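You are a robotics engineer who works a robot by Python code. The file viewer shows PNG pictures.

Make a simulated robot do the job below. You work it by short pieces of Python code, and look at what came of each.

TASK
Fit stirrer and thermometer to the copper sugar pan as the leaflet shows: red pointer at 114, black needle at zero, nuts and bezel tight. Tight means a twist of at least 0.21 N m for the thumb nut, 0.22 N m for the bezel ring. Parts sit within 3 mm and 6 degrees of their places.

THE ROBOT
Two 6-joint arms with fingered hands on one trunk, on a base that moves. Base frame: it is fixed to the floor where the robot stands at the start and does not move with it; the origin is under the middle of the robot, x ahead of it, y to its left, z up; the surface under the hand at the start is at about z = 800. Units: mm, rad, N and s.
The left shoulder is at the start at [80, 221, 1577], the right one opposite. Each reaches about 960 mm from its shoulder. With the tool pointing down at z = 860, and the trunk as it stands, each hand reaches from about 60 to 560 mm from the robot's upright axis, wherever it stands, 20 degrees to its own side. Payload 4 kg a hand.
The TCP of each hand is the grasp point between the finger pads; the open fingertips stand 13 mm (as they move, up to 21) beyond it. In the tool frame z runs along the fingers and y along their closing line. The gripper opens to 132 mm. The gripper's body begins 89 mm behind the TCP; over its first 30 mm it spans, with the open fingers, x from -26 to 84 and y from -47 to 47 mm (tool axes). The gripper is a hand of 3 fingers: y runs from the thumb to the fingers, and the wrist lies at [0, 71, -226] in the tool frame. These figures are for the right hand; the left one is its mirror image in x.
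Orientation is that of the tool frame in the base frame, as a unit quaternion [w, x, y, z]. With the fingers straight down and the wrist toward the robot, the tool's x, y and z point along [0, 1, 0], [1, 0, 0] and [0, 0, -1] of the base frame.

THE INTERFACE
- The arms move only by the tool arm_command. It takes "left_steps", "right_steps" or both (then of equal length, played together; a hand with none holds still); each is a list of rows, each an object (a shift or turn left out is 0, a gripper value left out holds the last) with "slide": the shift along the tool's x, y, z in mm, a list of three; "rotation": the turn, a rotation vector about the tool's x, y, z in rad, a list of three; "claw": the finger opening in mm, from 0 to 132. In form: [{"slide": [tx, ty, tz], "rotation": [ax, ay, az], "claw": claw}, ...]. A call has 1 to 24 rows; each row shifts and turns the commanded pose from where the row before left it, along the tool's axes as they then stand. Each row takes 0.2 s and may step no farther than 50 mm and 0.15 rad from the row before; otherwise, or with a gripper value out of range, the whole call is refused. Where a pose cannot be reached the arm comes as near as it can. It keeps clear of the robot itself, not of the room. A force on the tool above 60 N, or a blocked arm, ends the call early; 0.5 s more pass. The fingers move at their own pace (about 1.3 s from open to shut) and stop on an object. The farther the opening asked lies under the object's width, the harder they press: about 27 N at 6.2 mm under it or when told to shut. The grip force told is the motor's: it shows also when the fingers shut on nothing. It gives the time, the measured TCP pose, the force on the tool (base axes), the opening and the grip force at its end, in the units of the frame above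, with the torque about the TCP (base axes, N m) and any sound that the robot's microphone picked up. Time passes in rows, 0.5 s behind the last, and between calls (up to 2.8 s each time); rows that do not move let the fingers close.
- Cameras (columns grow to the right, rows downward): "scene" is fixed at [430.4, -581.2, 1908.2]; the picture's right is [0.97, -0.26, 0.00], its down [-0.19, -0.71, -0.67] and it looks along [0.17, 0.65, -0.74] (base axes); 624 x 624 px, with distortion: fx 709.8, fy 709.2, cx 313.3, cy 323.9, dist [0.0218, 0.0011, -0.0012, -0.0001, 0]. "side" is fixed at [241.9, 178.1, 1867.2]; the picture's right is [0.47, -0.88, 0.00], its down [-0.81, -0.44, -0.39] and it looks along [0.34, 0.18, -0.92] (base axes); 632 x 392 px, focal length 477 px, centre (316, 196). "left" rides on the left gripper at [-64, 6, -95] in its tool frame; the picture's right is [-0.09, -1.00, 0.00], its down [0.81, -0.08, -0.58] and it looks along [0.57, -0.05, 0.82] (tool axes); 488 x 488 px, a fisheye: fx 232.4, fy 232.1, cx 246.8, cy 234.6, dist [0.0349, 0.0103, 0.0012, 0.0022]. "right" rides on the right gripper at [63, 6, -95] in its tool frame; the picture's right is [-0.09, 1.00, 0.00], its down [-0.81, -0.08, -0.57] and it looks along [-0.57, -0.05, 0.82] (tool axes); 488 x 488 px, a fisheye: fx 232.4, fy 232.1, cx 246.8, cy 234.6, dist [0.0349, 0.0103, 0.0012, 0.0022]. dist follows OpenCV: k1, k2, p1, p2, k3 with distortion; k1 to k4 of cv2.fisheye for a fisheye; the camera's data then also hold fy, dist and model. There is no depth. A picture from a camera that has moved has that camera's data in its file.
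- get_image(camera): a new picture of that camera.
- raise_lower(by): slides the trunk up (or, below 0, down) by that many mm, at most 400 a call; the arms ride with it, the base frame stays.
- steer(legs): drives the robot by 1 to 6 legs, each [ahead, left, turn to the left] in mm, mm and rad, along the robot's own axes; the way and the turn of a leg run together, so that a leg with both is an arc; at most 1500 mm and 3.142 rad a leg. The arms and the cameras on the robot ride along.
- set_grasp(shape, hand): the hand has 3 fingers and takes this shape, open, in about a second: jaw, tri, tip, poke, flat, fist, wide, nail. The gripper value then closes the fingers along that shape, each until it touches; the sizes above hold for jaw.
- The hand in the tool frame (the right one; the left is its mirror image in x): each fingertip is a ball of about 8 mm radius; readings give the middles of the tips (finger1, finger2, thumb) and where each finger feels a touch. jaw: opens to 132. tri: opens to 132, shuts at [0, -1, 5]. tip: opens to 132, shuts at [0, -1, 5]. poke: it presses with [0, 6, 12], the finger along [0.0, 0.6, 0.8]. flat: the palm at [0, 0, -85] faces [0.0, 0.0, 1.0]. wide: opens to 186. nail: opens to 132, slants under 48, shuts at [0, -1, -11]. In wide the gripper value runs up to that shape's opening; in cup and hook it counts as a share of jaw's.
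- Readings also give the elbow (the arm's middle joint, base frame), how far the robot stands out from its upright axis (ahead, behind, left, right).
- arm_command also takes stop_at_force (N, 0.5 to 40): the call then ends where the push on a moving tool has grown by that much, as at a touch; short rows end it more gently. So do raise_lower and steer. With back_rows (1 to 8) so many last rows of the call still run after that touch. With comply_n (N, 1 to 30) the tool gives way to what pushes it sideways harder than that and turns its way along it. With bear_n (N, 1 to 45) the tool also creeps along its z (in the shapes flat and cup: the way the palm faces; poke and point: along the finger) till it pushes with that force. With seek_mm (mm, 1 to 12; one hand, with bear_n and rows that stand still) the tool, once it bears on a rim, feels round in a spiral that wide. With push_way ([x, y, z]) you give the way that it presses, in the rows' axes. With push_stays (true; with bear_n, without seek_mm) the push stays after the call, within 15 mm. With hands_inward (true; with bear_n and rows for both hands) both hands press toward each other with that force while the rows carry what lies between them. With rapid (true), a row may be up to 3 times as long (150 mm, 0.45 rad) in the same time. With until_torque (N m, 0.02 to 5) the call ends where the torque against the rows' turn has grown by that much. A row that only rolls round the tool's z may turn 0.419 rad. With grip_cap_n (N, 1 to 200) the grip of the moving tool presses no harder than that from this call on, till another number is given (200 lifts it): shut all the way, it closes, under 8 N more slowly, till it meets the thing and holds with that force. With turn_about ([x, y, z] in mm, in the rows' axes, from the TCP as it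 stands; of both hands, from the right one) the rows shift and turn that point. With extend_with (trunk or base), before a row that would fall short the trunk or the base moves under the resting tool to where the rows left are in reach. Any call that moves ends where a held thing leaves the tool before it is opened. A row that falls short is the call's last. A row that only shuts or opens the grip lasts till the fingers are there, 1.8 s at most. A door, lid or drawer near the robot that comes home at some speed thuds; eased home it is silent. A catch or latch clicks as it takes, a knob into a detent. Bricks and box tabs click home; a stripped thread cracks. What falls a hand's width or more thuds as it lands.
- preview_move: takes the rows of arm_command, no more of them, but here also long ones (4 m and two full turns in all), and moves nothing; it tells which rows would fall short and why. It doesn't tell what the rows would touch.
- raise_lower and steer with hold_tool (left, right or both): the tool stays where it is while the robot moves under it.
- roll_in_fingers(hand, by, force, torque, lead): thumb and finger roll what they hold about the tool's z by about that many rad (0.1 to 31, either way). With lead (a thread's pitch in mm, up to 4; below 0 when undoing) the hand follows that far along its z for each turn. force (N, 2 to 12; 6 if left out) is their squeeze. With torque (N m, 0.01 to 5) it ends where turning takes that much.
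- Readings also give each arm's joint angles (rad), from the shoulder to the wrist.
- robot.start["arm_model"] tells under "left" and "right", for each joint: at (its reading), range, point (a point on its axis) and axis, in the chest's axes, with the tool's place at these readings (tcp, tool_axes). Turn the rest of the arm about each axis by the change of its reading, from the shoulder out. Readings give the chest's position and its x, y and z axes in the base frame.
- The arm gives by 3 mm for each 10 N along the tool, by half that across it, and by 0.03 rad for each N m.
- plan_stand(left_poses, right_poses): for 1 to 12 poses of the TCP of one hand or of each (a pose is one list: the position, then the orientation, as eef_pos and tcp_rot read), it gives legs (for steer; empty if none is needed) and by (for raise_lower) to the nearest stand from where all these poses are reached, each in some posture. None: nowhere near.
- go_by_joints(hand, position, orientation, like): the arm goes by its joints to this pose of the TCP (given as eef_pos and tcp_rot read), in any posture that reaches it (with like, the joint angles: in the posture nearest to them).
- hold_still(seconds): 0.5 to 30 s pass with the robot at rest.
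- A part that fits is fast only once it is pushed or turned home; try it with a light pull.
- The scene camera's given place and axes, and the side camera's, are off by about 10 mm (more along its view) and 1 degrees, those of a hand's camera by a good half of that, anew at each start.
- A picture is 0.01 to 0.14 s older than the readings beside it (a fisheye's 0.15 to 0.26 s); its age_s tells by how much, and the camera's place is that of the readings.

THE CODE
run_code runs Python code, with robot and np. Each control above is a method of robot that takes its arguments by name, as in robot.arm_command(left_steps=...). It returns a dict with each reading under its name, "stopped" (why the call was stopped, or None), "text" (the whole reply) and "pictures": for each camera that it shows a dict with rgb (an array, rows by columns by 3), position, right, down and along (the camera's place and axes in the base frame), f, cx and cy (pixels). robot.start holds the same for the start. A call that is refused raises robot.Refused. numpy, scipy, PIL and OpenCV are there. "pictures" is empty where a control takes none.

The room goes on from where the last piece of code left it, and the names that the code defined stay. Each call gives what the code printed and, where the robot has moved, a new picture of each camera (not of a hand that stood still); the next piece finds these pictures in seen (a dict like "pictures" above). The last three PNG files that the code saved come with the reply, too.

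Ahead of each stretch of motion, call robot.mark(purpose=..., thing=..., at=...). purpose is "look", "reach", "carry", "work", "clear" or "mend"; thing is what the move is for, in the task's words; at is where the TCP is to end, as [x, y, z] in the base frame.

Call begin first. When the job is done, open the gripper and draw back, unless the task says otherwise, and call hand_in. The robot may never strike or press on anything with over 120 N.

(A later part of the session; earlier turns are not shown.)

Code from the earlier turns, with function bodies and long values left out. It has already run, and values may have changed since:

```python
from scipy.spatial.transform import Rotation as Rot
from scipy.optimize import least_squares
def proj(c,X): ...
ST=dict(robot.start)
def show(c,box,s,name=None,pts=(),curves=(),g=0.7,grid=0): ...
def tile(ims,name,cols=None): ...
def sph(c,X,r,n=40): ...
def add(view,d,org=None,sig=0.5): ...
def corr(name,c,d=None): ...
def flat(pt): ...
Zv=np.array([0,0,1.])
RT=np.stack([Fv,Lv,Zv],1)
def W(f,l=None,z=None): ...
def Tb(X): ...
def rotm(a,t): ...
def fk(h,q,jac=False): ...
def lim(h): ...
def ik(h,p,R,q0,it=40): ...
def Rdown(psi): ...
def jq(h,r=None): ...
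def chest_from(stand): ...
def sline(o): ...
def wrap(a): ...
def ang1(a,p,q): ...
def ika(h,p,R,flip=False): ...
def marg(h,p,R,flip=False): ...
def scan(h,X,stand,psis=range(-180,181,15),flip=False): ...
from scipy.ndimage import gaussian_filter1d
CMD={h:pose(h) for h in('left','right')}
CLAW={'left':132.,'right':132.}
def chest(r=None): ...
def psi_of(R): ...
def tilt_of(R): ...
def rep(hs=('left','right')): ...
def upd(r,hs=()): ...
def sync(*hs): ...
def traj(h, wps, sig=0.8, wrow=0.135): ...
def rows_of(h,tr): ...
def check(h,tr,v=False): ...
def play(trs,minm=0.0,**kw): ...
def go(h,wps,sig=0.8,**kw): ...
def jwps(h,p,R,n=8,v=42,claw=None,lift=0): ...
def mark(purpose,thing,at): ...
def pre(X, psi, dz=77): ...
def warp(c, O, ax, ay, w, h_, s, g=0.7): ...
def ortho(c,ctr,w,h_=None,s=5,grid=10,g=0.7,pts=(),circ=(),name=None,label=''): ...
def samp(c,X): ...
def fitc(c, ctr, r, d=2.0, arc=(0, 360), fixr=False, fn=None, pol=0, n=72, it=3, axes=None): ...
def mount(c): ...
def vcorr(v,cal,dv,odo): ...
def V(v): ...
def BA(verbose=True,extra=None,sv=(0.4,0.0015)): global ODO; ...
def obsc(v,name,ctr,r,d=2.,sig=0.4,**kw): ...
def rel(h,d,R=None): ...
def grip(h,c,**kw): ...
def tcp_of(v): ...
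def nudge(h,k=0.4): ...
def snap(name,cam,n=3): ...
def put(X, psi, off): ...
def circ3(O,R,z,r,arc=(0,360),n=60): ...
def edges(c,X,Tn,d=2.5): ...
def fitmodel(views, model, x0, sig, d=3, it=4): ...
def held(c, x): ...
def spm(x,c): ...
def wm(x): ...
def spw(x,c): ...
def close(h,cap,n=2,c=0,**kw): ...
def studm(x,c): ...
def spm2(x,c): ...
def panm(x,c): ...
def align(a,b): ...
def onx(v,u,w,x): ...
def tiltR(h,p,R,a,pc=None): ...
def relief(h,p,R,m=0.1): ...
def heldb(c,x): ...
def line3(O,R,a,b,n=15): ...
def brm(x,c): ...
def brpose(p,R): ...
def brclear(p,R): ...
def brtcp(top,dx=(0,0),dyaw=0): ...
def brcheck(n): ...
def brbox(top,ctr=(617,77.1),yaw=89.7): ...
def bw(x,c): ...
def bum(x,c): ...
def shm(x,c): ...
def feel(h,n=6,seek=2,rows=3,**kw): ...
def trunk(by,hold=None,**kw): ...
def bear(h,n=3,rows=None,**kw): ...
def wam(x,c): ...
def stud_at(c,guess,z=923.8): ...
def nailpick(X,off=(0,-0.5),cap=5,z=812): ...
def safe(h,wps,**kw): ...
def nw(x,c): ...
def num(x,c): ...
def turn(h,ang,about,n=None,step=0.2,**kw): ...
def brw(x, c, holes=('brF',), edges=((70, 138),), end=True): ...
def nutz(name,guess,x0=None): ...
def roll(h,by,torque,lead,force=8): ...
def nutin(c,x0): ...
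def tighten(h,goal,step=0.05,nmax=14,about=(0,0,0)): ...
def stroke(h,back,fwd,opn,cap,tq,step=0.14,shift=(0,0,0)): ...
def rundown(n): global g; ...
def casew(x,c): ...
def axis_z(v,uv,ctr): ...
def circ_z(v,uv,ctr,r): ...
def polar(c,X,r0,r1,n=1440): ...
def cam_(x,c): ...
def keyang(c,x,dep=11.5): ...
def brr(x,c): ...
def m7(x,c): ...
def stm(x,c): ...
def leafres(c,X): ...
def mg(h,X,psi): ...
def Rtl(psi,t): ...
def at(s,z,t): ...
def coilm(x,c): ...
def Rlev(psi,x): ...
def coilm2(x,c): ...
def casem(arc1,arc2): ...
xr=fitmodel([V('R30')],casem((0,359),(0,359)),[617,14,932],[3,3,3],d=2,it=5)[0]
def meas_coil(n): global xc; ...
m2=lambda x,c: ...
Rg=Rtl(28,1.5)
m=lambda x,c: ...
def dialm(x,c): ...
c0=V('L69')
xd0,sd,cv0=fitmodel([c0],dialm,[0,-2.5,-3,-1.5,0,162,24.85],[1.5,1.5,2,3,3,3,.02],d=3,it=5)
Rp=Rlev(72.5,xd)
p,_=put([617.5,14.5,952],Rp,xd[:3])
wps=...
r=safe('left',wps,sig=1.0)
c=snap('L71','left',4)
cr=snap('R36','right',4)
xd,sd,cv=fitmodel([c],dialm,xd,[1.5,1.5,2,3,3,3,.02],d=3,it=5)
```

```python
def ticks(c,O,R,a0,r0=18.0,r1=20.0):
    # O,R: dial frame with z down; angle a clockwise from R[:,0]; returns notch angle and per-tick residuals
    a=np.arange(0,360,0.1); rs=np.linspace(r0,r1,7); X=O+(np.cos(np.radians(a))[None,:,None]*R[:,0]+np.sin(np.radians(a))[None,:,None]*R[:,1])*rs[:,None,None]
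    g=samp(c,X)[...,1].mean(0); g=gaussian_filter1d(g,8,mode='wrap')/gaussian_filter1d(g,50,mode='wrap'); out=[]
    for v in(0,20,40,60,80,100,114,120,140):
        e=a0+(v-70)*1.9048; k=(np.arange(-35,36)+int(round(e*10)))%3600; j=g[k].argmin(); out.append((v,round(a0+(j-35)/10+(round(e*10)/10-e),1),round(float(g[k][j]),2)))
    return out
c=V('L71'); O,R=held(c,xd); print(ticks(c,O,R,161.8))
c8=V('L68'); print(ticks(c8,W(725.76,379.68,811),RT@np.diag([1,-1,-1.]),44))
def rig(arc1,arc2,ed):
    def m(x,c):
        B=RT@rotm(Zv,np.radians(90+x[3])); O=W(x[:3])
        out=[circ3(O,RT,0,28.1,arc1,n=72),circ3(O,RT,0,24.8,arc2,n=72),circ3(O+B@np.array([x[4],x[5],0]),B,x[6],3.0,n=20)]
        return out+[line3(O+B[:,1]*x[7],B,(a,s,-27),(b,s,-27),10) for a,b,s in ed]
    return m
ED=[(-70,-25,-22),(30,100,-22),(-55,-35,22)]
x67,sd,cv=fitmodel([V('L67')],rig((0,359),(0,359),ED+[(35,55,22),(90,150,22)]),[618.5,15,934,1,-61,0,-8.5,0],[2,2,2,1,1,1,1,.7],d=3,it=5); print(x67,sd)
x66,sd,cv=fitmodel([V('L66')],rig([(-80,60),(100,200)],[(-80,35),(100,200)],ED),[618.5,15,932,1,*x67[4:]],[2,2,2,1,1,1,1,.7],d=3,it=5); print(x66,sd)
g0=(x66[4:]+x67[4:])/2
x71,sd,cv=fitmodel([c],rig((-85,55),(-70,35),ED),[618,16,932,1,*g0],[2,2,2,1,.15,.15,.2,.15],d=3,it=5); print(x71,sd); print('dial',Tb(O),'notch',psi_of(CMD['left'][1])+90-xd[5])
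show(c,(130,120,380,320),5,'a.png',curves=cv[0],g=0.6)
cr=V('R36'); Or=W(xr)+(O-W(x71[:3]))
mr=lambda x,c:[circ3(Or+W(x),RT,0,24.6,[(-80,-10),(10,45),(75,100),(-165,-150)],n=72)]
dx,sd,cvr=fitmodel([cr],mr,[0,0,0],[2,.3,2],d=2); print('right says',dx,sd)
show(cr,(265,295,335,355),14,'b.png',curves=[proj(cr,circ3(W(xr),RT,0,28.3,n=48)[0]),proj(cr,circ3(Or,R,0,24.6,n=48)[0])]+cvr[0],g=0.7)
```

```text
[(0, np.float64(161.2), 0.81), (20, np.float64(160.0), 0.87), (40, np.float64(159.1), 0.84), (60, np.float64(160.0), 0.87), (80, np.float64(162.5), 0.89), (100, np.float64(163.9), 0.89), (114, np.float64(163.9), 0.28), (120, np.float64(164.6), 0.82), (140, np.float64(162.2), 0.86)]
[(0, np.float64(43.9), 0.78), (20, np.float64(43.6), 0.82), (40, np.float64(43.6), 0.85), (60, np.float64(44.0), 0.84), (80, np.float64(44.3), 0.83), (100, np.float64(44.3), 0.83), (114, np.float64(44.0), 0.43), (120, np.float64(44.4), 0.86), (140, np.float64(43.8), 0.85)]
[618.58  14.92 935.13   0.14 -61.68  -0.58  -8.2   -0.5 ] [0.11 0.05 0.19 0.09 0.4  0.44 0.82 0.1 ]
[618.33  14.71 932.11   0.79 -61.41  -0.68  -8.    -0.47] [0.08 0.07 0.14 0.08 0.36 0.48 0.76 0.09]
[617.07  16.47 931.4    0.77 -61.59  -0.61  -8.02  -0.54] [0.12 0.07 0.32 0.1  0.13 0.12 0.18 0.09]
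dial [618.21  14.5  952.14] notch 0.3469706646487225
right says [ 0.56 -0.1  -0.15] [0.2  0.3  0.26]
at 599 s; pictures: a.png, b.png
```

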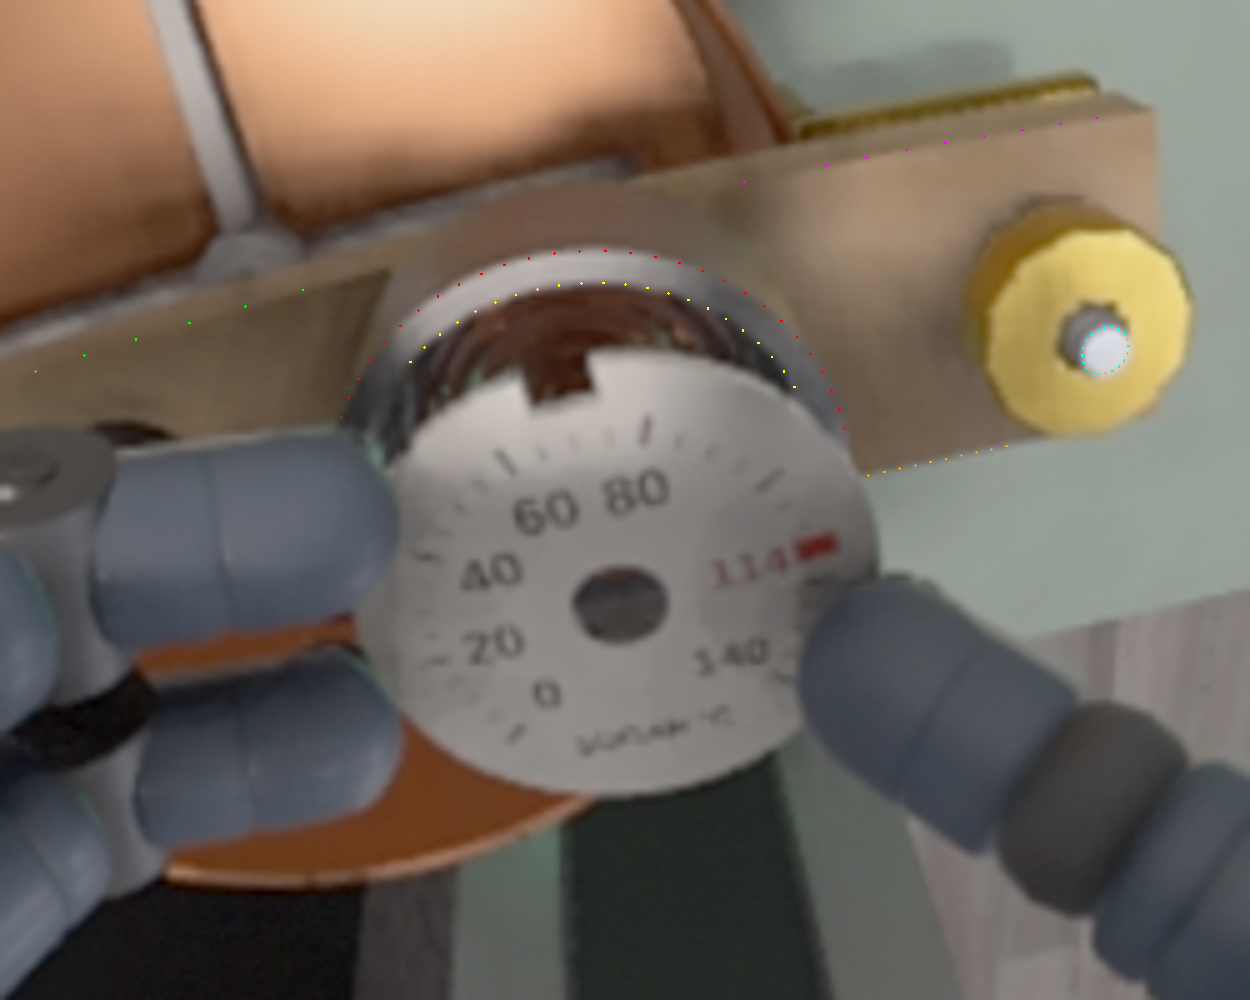

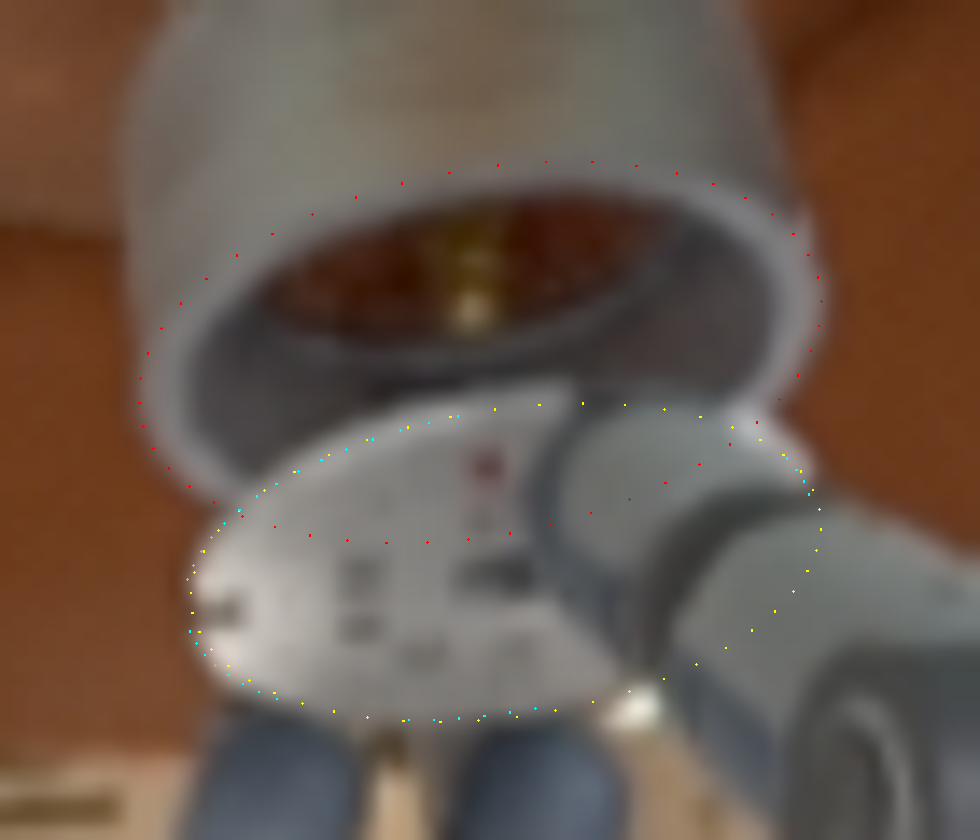

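```python
Rp=Rlev(72.7,[0,0,0,-2,1.0]); p0=CMD['left'][0]
p=p0+W(-1.3,2.0,-15.5)
r=go('left',[(p+Zv*6,Rp,5),(p,Rp,3)],sig=0.45,stop_at_force=2.5); print(r.get('left_touch'))
c8=V('L68'); k8=24.75/25.1
rr,aa=np.meshgrid(np.arange(5.6,23,0.3),np.radians(np.arange(0,360,1.2))); TP=np.stack([rr*np.cos(aa),rr*np.sin(aa),0*rr],-1); TA=np.degrees(aa)
R8=RT@np.diag([1,-1,-1.])@rotm(Zv,np.radians(44.0))
def hp(g): return np.log(g+5)-gaussian_filter(np.log(g+5),(6,6),mode=('wrap','nearest'))
from scipy.ndimage import gaussian_filter
TT=hp(samp(c8,W(725.76,379.68,811)+TP/k8@R8.T)[...,1])
def dialfit(c,x0,mask):
    def f(x):
        O,R=held(c,x); return ((hp(samp(c,O+TP@(R@rotm(Zv,np.radians(x[5]))).T)[...,1])-TT)*mask).ravel()
    s=least_squares(f,x0[:6],diff_step=None,jac=lambda x:np.stack([(f(x+d)-f(x-d))/2/d.sum() for d in np.diag([.15,.15,.3,.6,.6,.3])],1),loss='soft_l1',f_scale=0.03); return s.x
MK=~(((TA>88)&(TA<150)&(rr>13))|((TA>235)&(TA<325)&(rr>18))|(((TA<12)|(TA>348))&(rr>19.5)))
def meas_dial(n,m):
    global xd
    c=snap('L%d'%n,'left',4); cr=snap('R%d'%m,'right',4)
    xd=dialfit(c,xd,MK); O,R=held(c,xd); print(xd,'dial',Tb(O),'notch',psi_of(CMD['left'][1])+90-xd[5])
    xk,sd,cv=fitmodel([c],rig((-85,55),(-40,10),ED),[617.5,16,932,.8,*g0],[2,2,2,1,.15,.15,.2,.15],d=3,it=5); print('case',xk[:4],'diff',Tb(O)-xk[:3])
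    show(c,(180,160,330,290),7,'a.png',curves=cv[0]+[proj(c,circ3(O,R,0,24.6,n=48)[0])],g=0.6)
    Or=W(xr)+(O-W(xk[:3]))
    mr=lambda x,c:[circ3(Or+W(x),RT,0,24.7,[(-10,45),(75,100)],n=72),circ3(Or+W(x),RT,-1.5,24.7,[(-80,-20),(-170,-150)],n=72)]
    dx,sd,cvr=fitmodel([cr],mr,[0,0,0],[2,.3,2],d=2); print('right says',dx,sd)
    show(cr,(265,290,335,345),14,'b.png',curves=[proj(cr,circ3(W(xr),RT,0,28.3,n=48)[0]),proj(cr,circ3(Or,R,0,24.6,n=48)[0])]+cvr[0],g=0.7)
meas_dial(72,37)
```

```text
STOPPED: stopped in row 5 (left hand): the force on the tool changed by as much as was asked; the commanded pose now lies on the row's line, as far along as the tool got
left T [617.6  15.7 938.1] psi 72.6 tilt 2.1 d_cmd [0. 0. 0.] 0.0 deg F [ 1.6 -1.7  0. ] Tq [ 0.    0.03 -0.02] gap 33.8 grip 5.2
[[-6.8, 20.8, -3.2], [6.8, 20.5, -2.9], [3.2, -24.4, -1.4]]
[  0.29  -2.3   -4.06  -1.89   0.17 161.5 ] dial [616.69  13.71 942.24] notch 1.0792975525239683
case [616.88  13.67 932.56   0.88] diff [-0.18  0.04  9.68]
right says [ 0.71 -0.03 -0.07] [0.19 0.3  0.26]
at 600 s; pictures: scene, left, side, a.png, b.png
```

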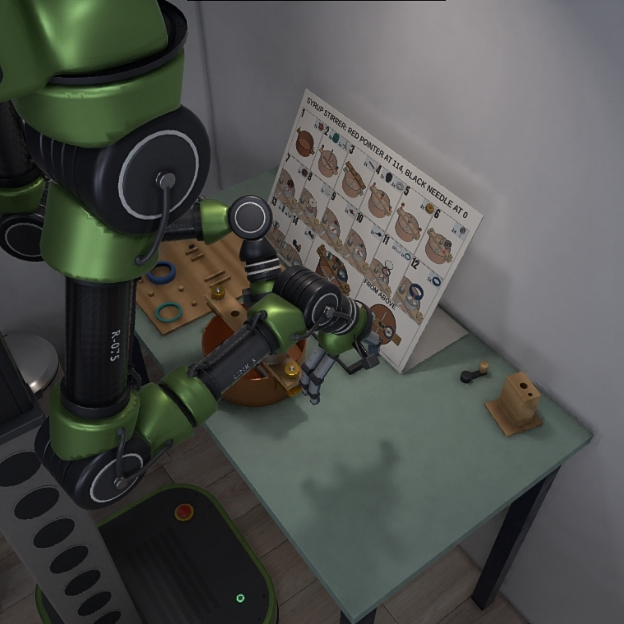

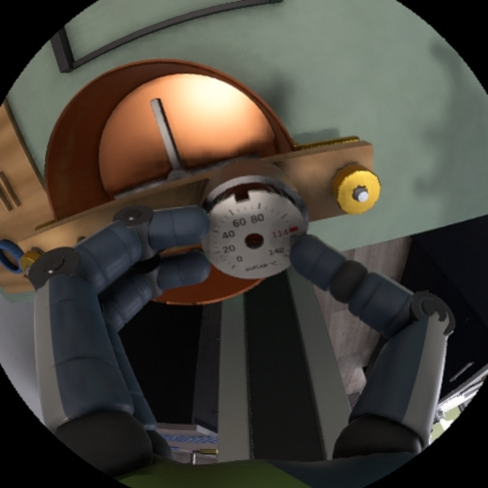

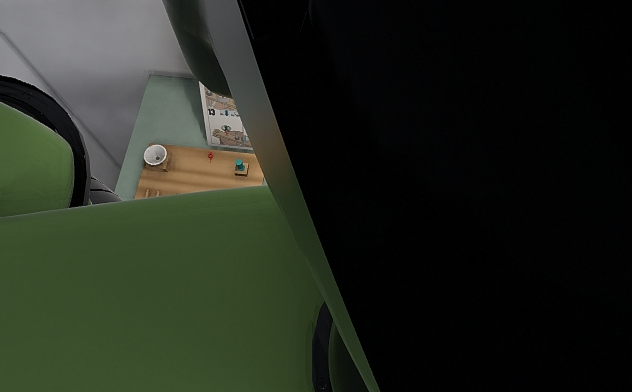

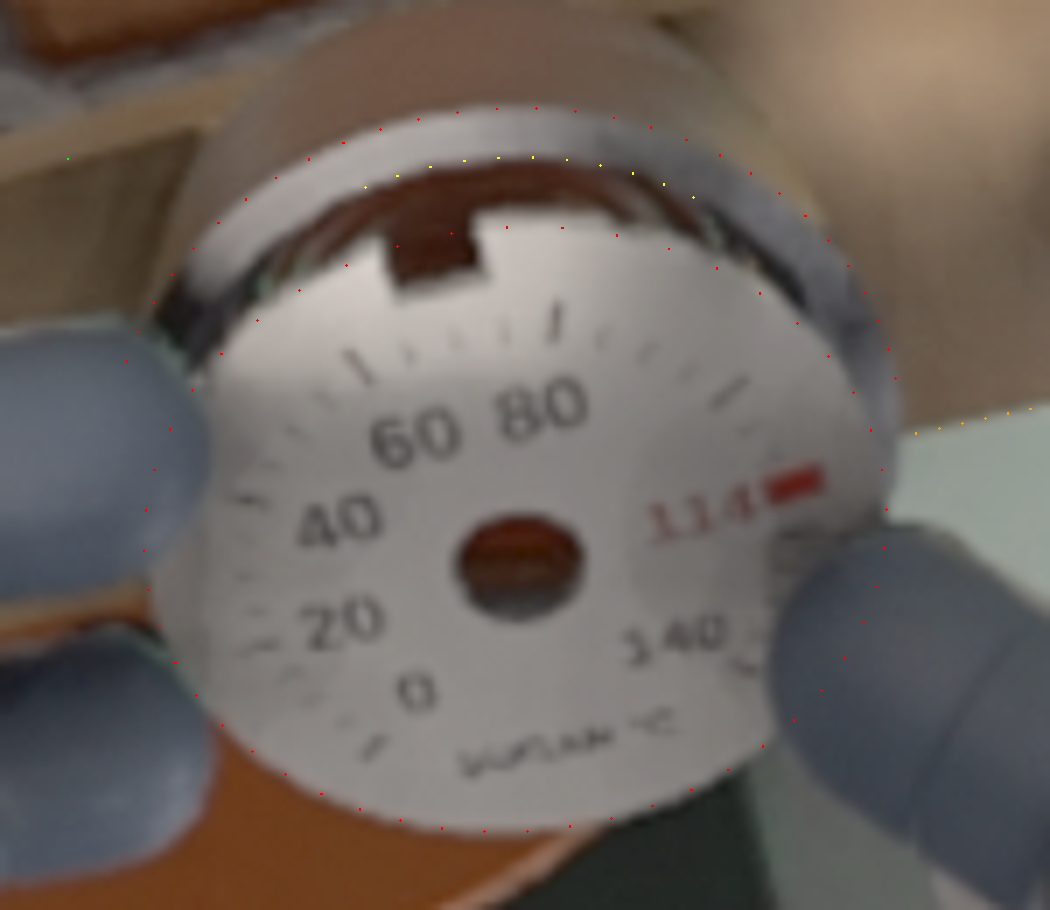

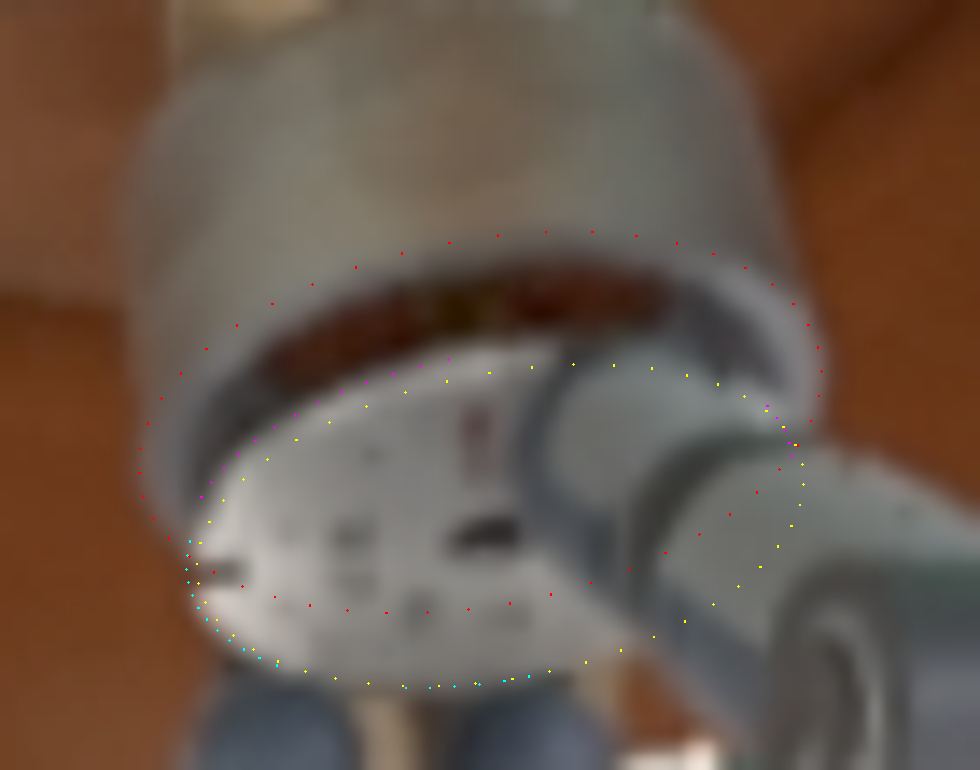

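```python
p0,R0=CMD['left']; O=p0+R0@xd[:3]
R1=R0@Rot.from_rotvec(np.radians([-3,6,0])).as_matrix(); print('lean of hand top',Tb(-(R1[:,2]-R0[:,2]))*25)
O1=O+W(-0.1,0.0,-0.5)
r=go('left',[(O1-R1@xd[:3],R1,2)],sig=0.6); print(r.get('left_touch'))
meas_dial(73,38)
```

```text
lean of hand top [ 2.1  -2.03 -0.1 ]
left T [615.8  17.4 938.8] psi 72.7 tilt 5.2 d_cmd [-1.5  1.4  1.1] 0.4 deg F [-0.1 -0.4 -0.2] Tq [ 0.01  0.01 -0.02] gap 34.2 grip 3.3
[[-6.8, 21.1, -3.1], [7.8, 20.1, -3.2], [2.7, -24.9, -0.4]]
[  0.27  -2.36  -4.1   -2.11   0.33 161.49] dial [616.59  13.65 941.78] notch 0.9584713616929719
case [617.85  13.62 931.35   0.5 ] diff [-1.26  0.04 10.42]
right says [-0.12 -0.1  -1.47] [0.2  0.3  0.31]
at 601 s; pictures: scene, left, side, a.png, b.png
```

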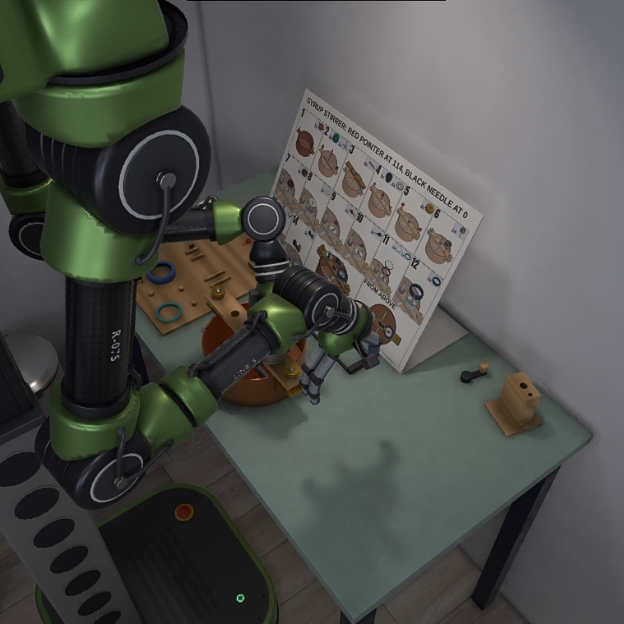

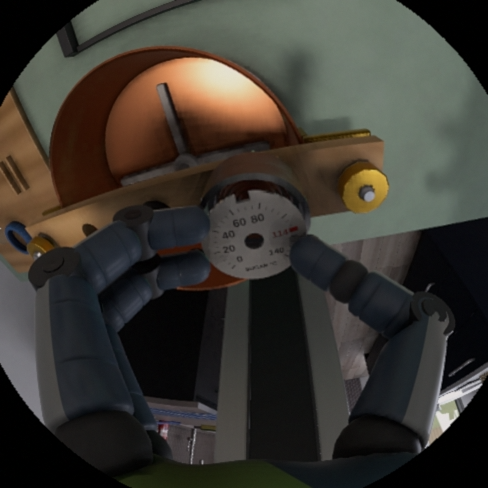

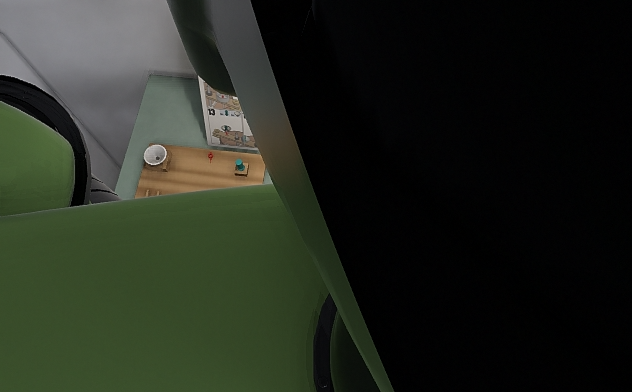

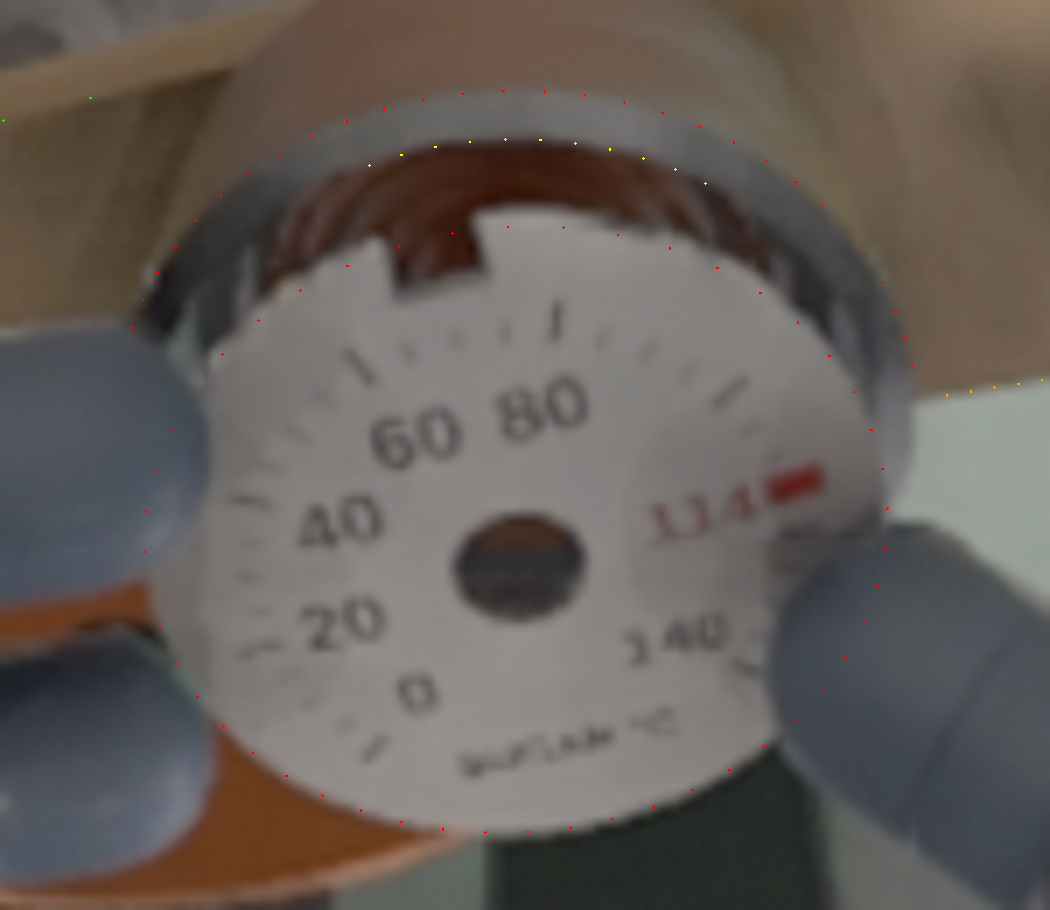

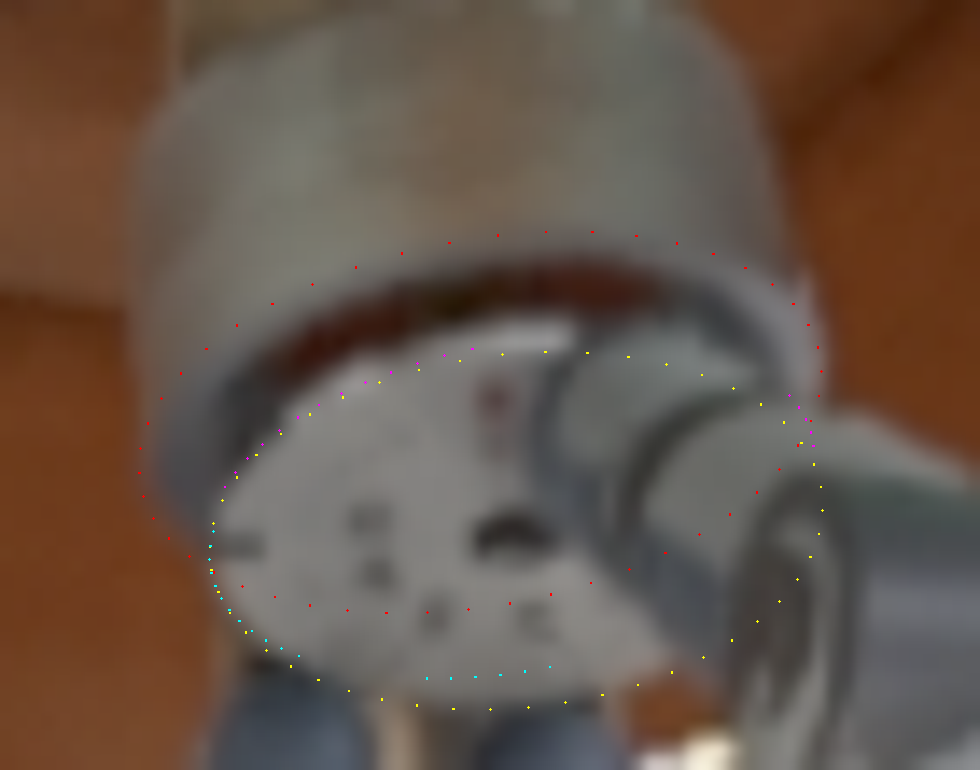

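```python
r=go('left',[(*rel('left',(1.15,0,-1.8)),1)],sig=0.4); print(r.get('left_touch'))
meas_dial(74,39)
```

```text
left T [618.4  16.5 936.1] psi 72.8 tilt 5.4 d_cmd [0.1 0.5 0.2] 0.4 deg F [0.7 0.7 0.3] Tq [ 0.02 -0.03  0.01] gap 34.2 grip 3.8
[[-7.3, 21.1, -3.1], [6.7, 20.4, -3.3], [2.7, -25.2, -0.1]]
[  0.28  -2.36  -4.11  -2.15   0.32 161.49] dial [617.74  13.65 939.99] notch 0.9538873170110094
case [616.68  15.23 931.52   3.13] diff [ 1.06 -1.58  8.46]
right says [-1.87 -0.06 -1.52] [0.21 0.3  0.3 ]
at 602 s; pictures: scene, side, a.png, b.png
```

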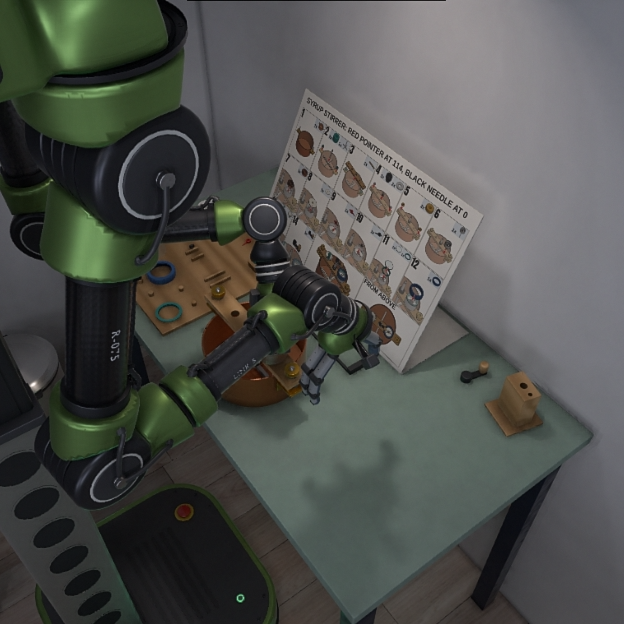

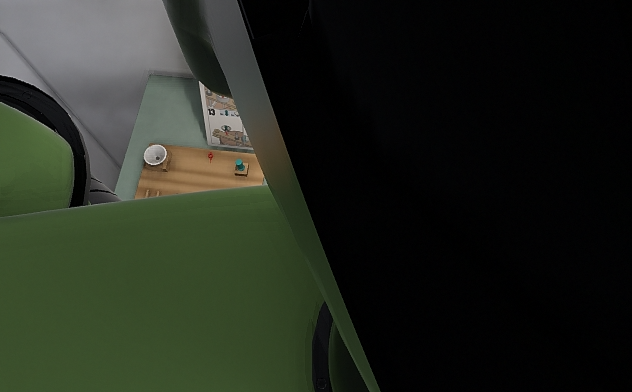

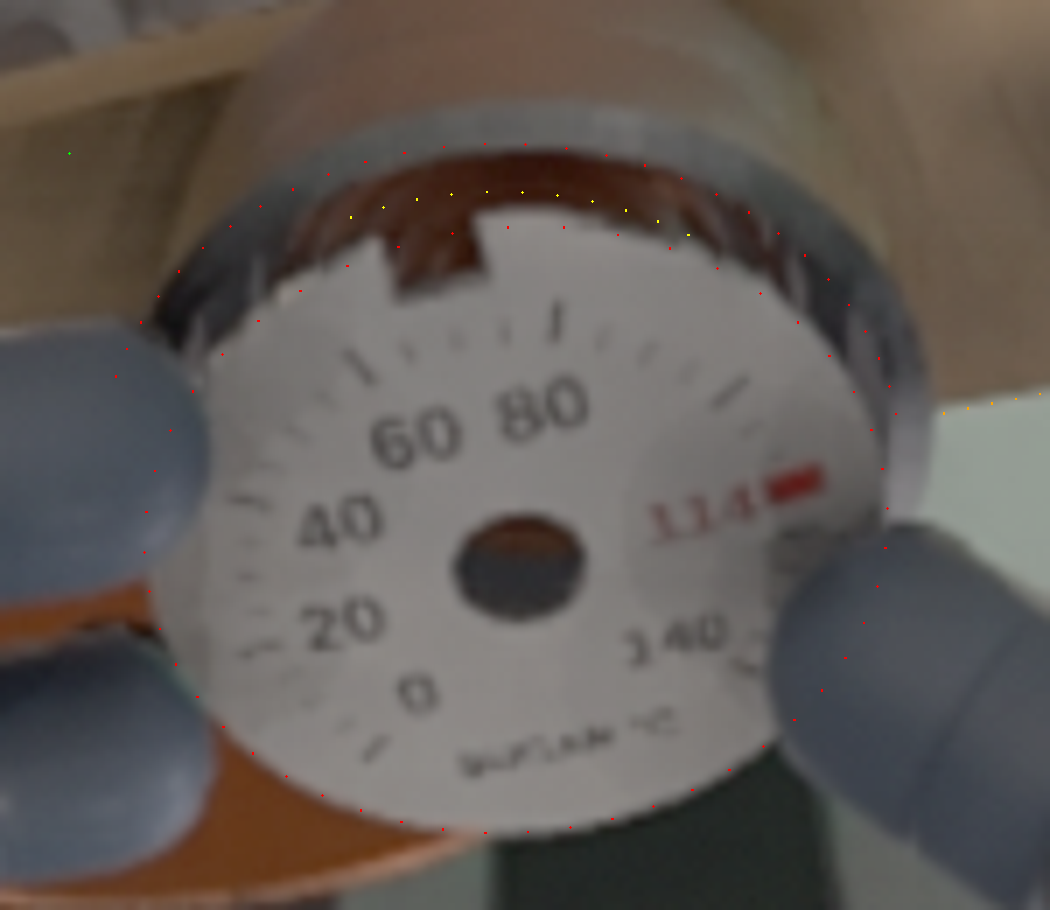

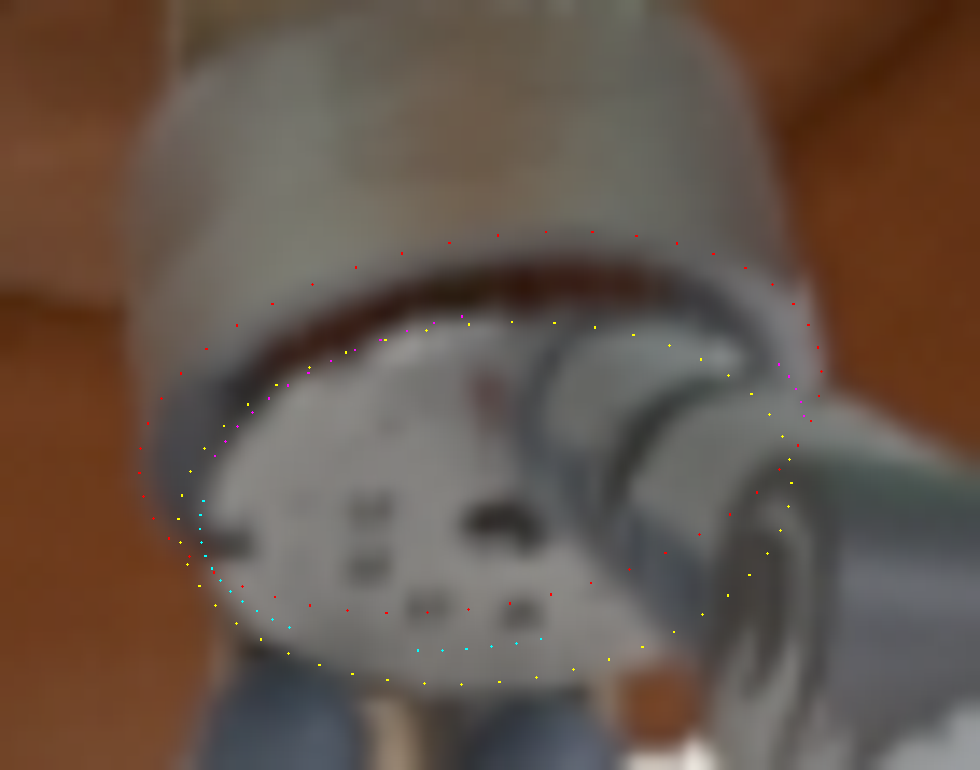

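```python
def score(c,model,x):
    m=model(x,c); X=np.concatenate([a for a,b in m]); Tn=np.concatenate([b for a,b in m]); e=edges(c,X,Tn,1.5)
    return float((e[2]*np.exp(-(((proj(c,X)-e[0])*e[1]).sum(1)/0.5)**2)).mean())
def multi(c,model,x0,sig,d=3,steps=(-2,0,2)):
    best=None
    for a in steps:
        for b in steps:
            x=np.array(x0,float); x[0]+=a; x[1]+=b; r=fitmodel([c],model,x,sig,d=d,it=4); s=score(c,model,r[0])
            if best is None or s>best[0]: best=(s,)+r
    return best
def meas_dial(n,m,new=True):
    global xd
    if new: snap('L%d'%n,'left',4); snap('R%d'%m,'right',4)
    c=V('L%d'%n); cr=V('R%d'%m)
    xd=dialfit(c,xd,MK); O,R=held(c,xd); print(xd,'dial',Tb(O),'notch',psi_of(CMD['left'][1])+90-xd[5])
    s,xk,sd,cv=multi(c,rig((-100,50),(-40,10),ED),[617.8,13.8,931.5,.6,*g0],[2,2,1.5,.4,.15,.15,.2,.15]); print('case %.2f'%s,xk[:4],'diff',Tb(O)-xk[:3])
    show(c,(180,160,330,290),7,'a.png',curves=cv[0]+[proj(c,circ3(O,R,0,24.6,n=48)[0])],g=0.6)
    Or=W(xr)+(O-W(xk[:3])); Rr=R@rotm(Zv,np.radians(xd[5]))
    mr=lambda x,c:[circ3(Or+W(x),Rr,0,24.7,[(-100,-75),(-45,-12)],n=72),circ3(Or+W(x),Rr,1.5,24.7,[(12,80)],n=72)]
    dx,sd,cvr=fitmodel([cr],mr,[0,0,0],[2,.3,2],d=2); print('right says',dx,sd)
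    show(cr,(265,290,335,345),14,'b.png',curves=[proj(cr,circ3(W(xr),RT,0,28.3,n=48)[0]),proj(cr,circ3(Or,R,0,24.6,n=48)[0])]+cvr[0],g=0.7)
meas_dial(72,37,False); meas_dial(73,38,False); meas_dial(74,39,False)
```

```text
[  0.29  -2.3   -4.06  -1.88   0.17 161.49] dial [616.69  13.71 942.23] notch 0.9549389275452143
case 0.71 [616.85  13.66 932.46   0.87] diff [-0.16  0.05  9.77]
right says [ 0.73 -0.04 -0.01] [0.26 0.3  0.26]
[  0.27  -2.36  -4.1   -2.11   0.33 161.49] dial [616.59  13.65 941.78] notch 0.9583864365004899
case 0.73 [617.86  13.63 931.37   0.5 ] diff [-1.27  0.02 10.41]
right says [-0.39 -0.03 -0.51] [0.25 0.3  0.27]
[  0.28  -2.36  -4.11  -2.15   0.32 161.49] dial [617.74  13.65 939.99] notch 0.95436905765294
case 0.70 [618.98  12.7  931.28   0.47] diff [-1.24  0.95  8.71]
right says [ 0.21 -0.05 -0.79] [0.23 0.3  0.26]
at 602 s; pictures: a.png, b.png
```

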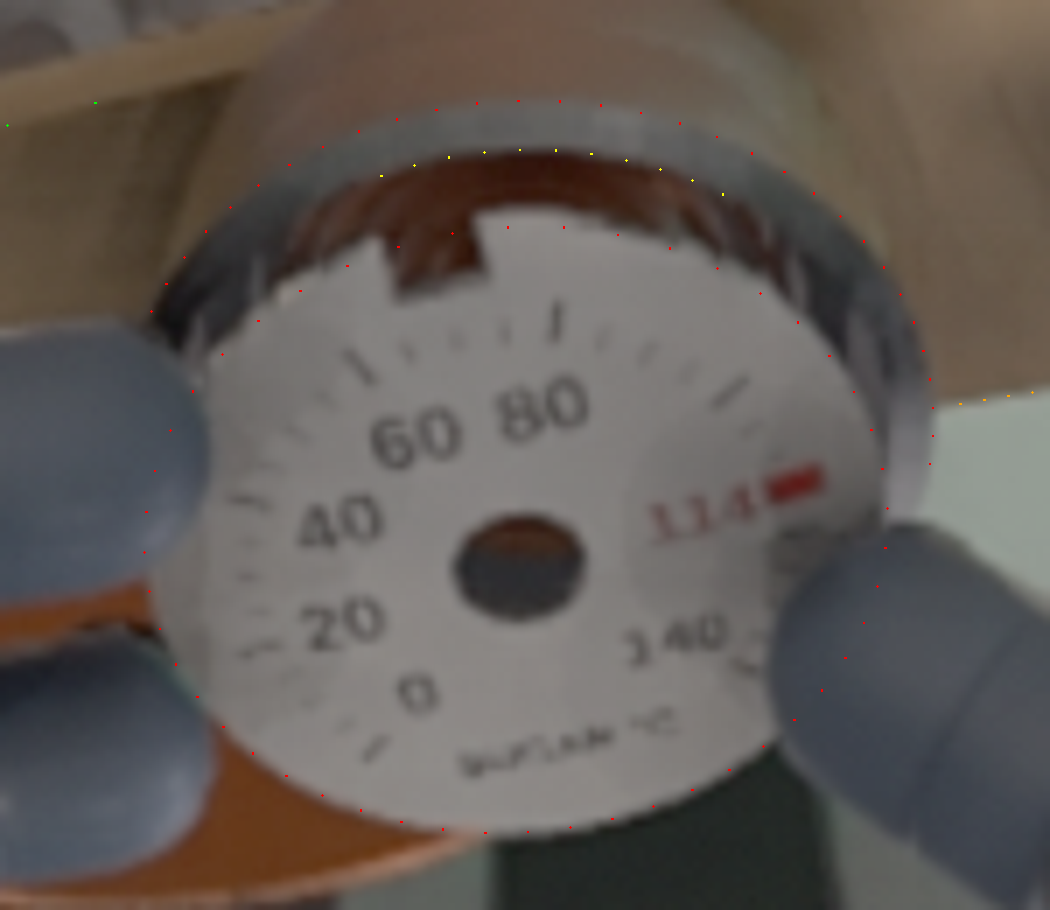

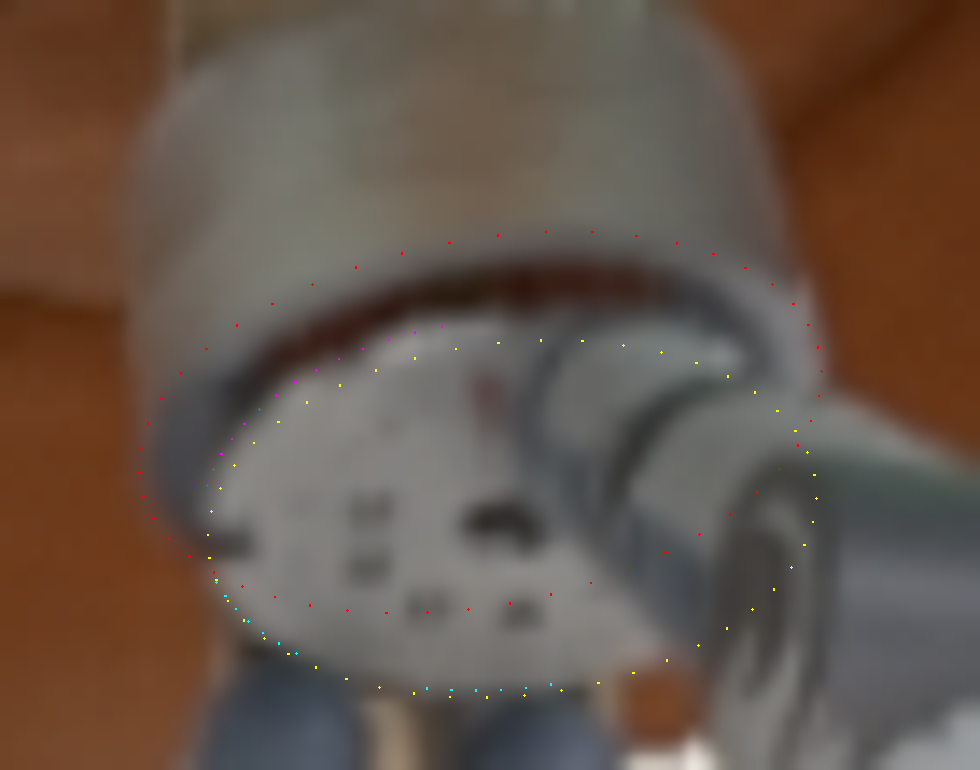

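```python
r=go('left',[(*rel('left',(1.0,-0.9,-0.5)),1)],sig=0.4); print(r.get('left_touch'))
meas_dial(75,40)
```

```text
left T [618.7  17.7 935.1] psi 72.8 tilt 5.4 d_cmd [-0.7  2.6 -0.3] 0.4 deg F [0.1 0.7 0.4] Tq [0.   0.   0.03] gap 34.2 grip 3.7
[[-7.3, 20.4, -3.4], [7.0, 20.9, -2.8], [3.0, -25.2, -1.5]]
[  0.28  -2.36  -4.11  -2.15   0.32 161.49] dial [618.74  12.75 939.49] notch 0.9546426798519008
case 0.72 [618.33  12.23 931.96   0.48] diff [0.41 0.52 7.53]
right says [ 0.19 -0.03 -0.67] [0.21 0.3  0.25]
at 603 s; pictures: scene, side, a.png, b.png
```

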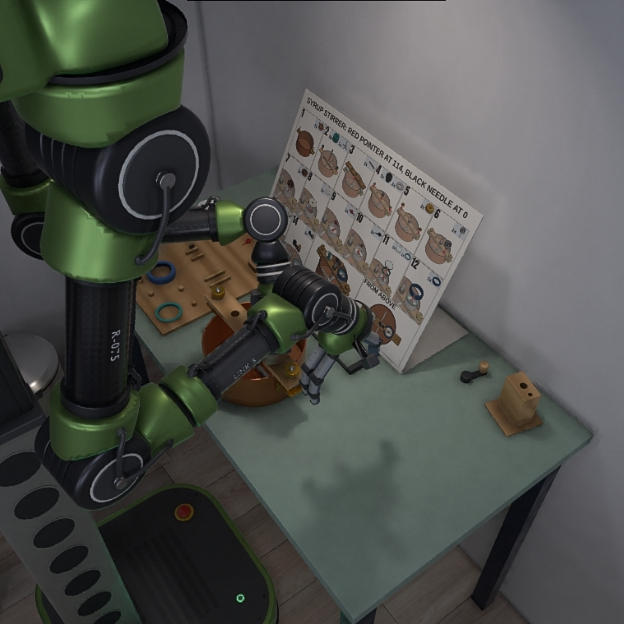

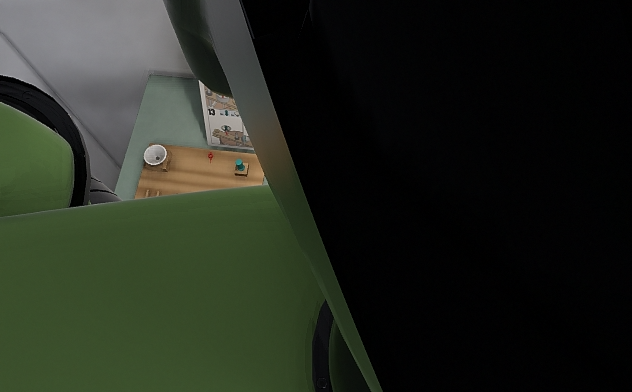

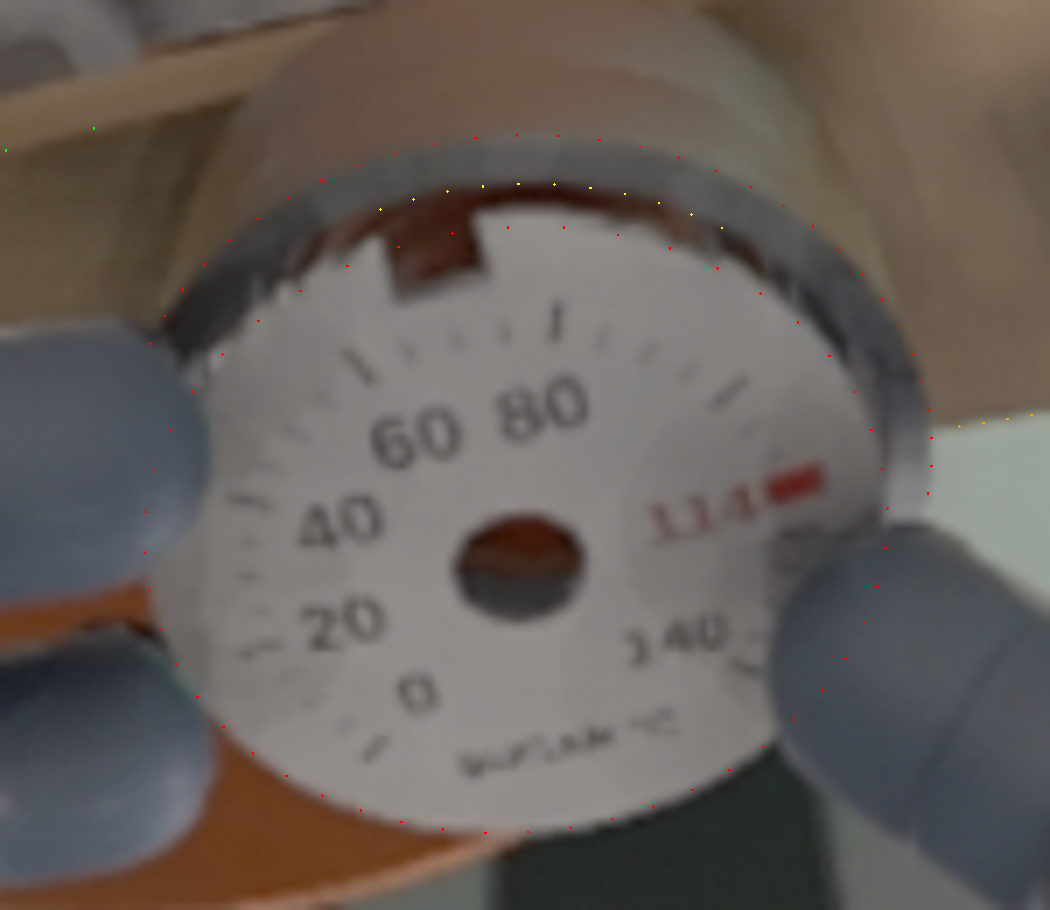

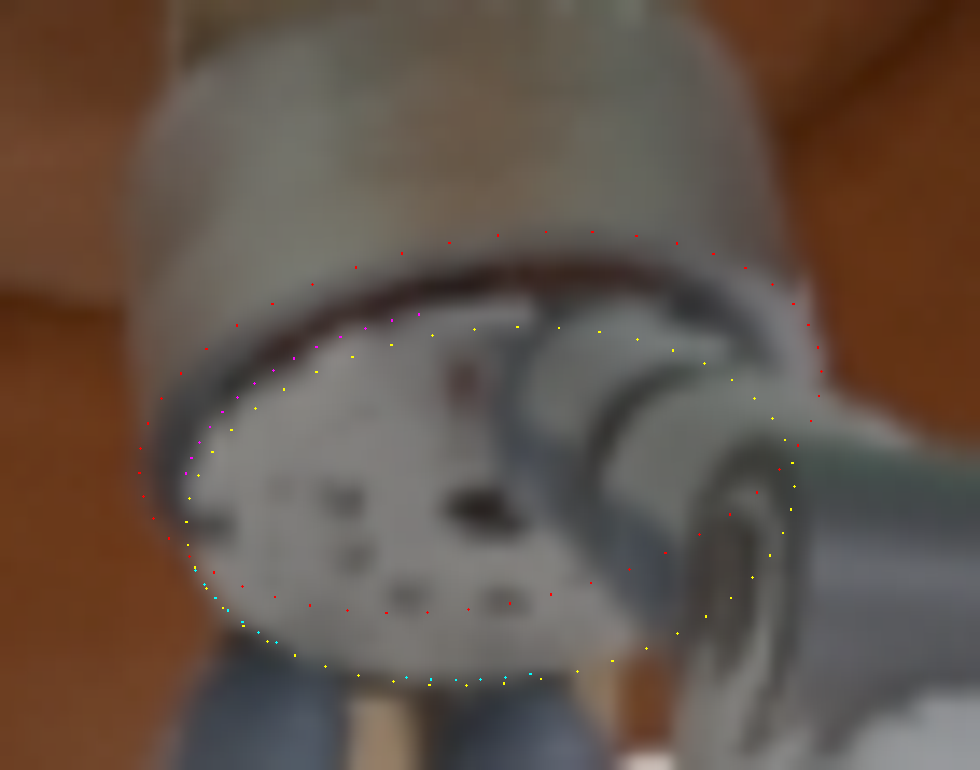

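```python
r=upd(robot.arm_command(left_steps=[{'claw':42},{},{}])); CLAW['left']=42; rep(('left',)); print([l for l in r['text'].split('\n') if 'sound' in l or 'heard' in l or 'touch' in l])
c=snap('L76','left',4); cr=snap('R41','right',4)
show(c,(180,150,330,290),7,'a.png',g=0.6); show(cr,(265,280,335,345),14,'b.png',g=0.7)
```

```text
left T [618.7  17.8 935.1] psi 72.8 tilt 5.4 d_cmd [-0.6  2.7 -0.3] 0.4 deg F [-0.6  0.9 -0.5] Tq [ 0.02 -0.01 -0.01] gap 42.3 grip 0.0
[]
at 605 s; pictures: scene, left, side, a.png, b.png
```

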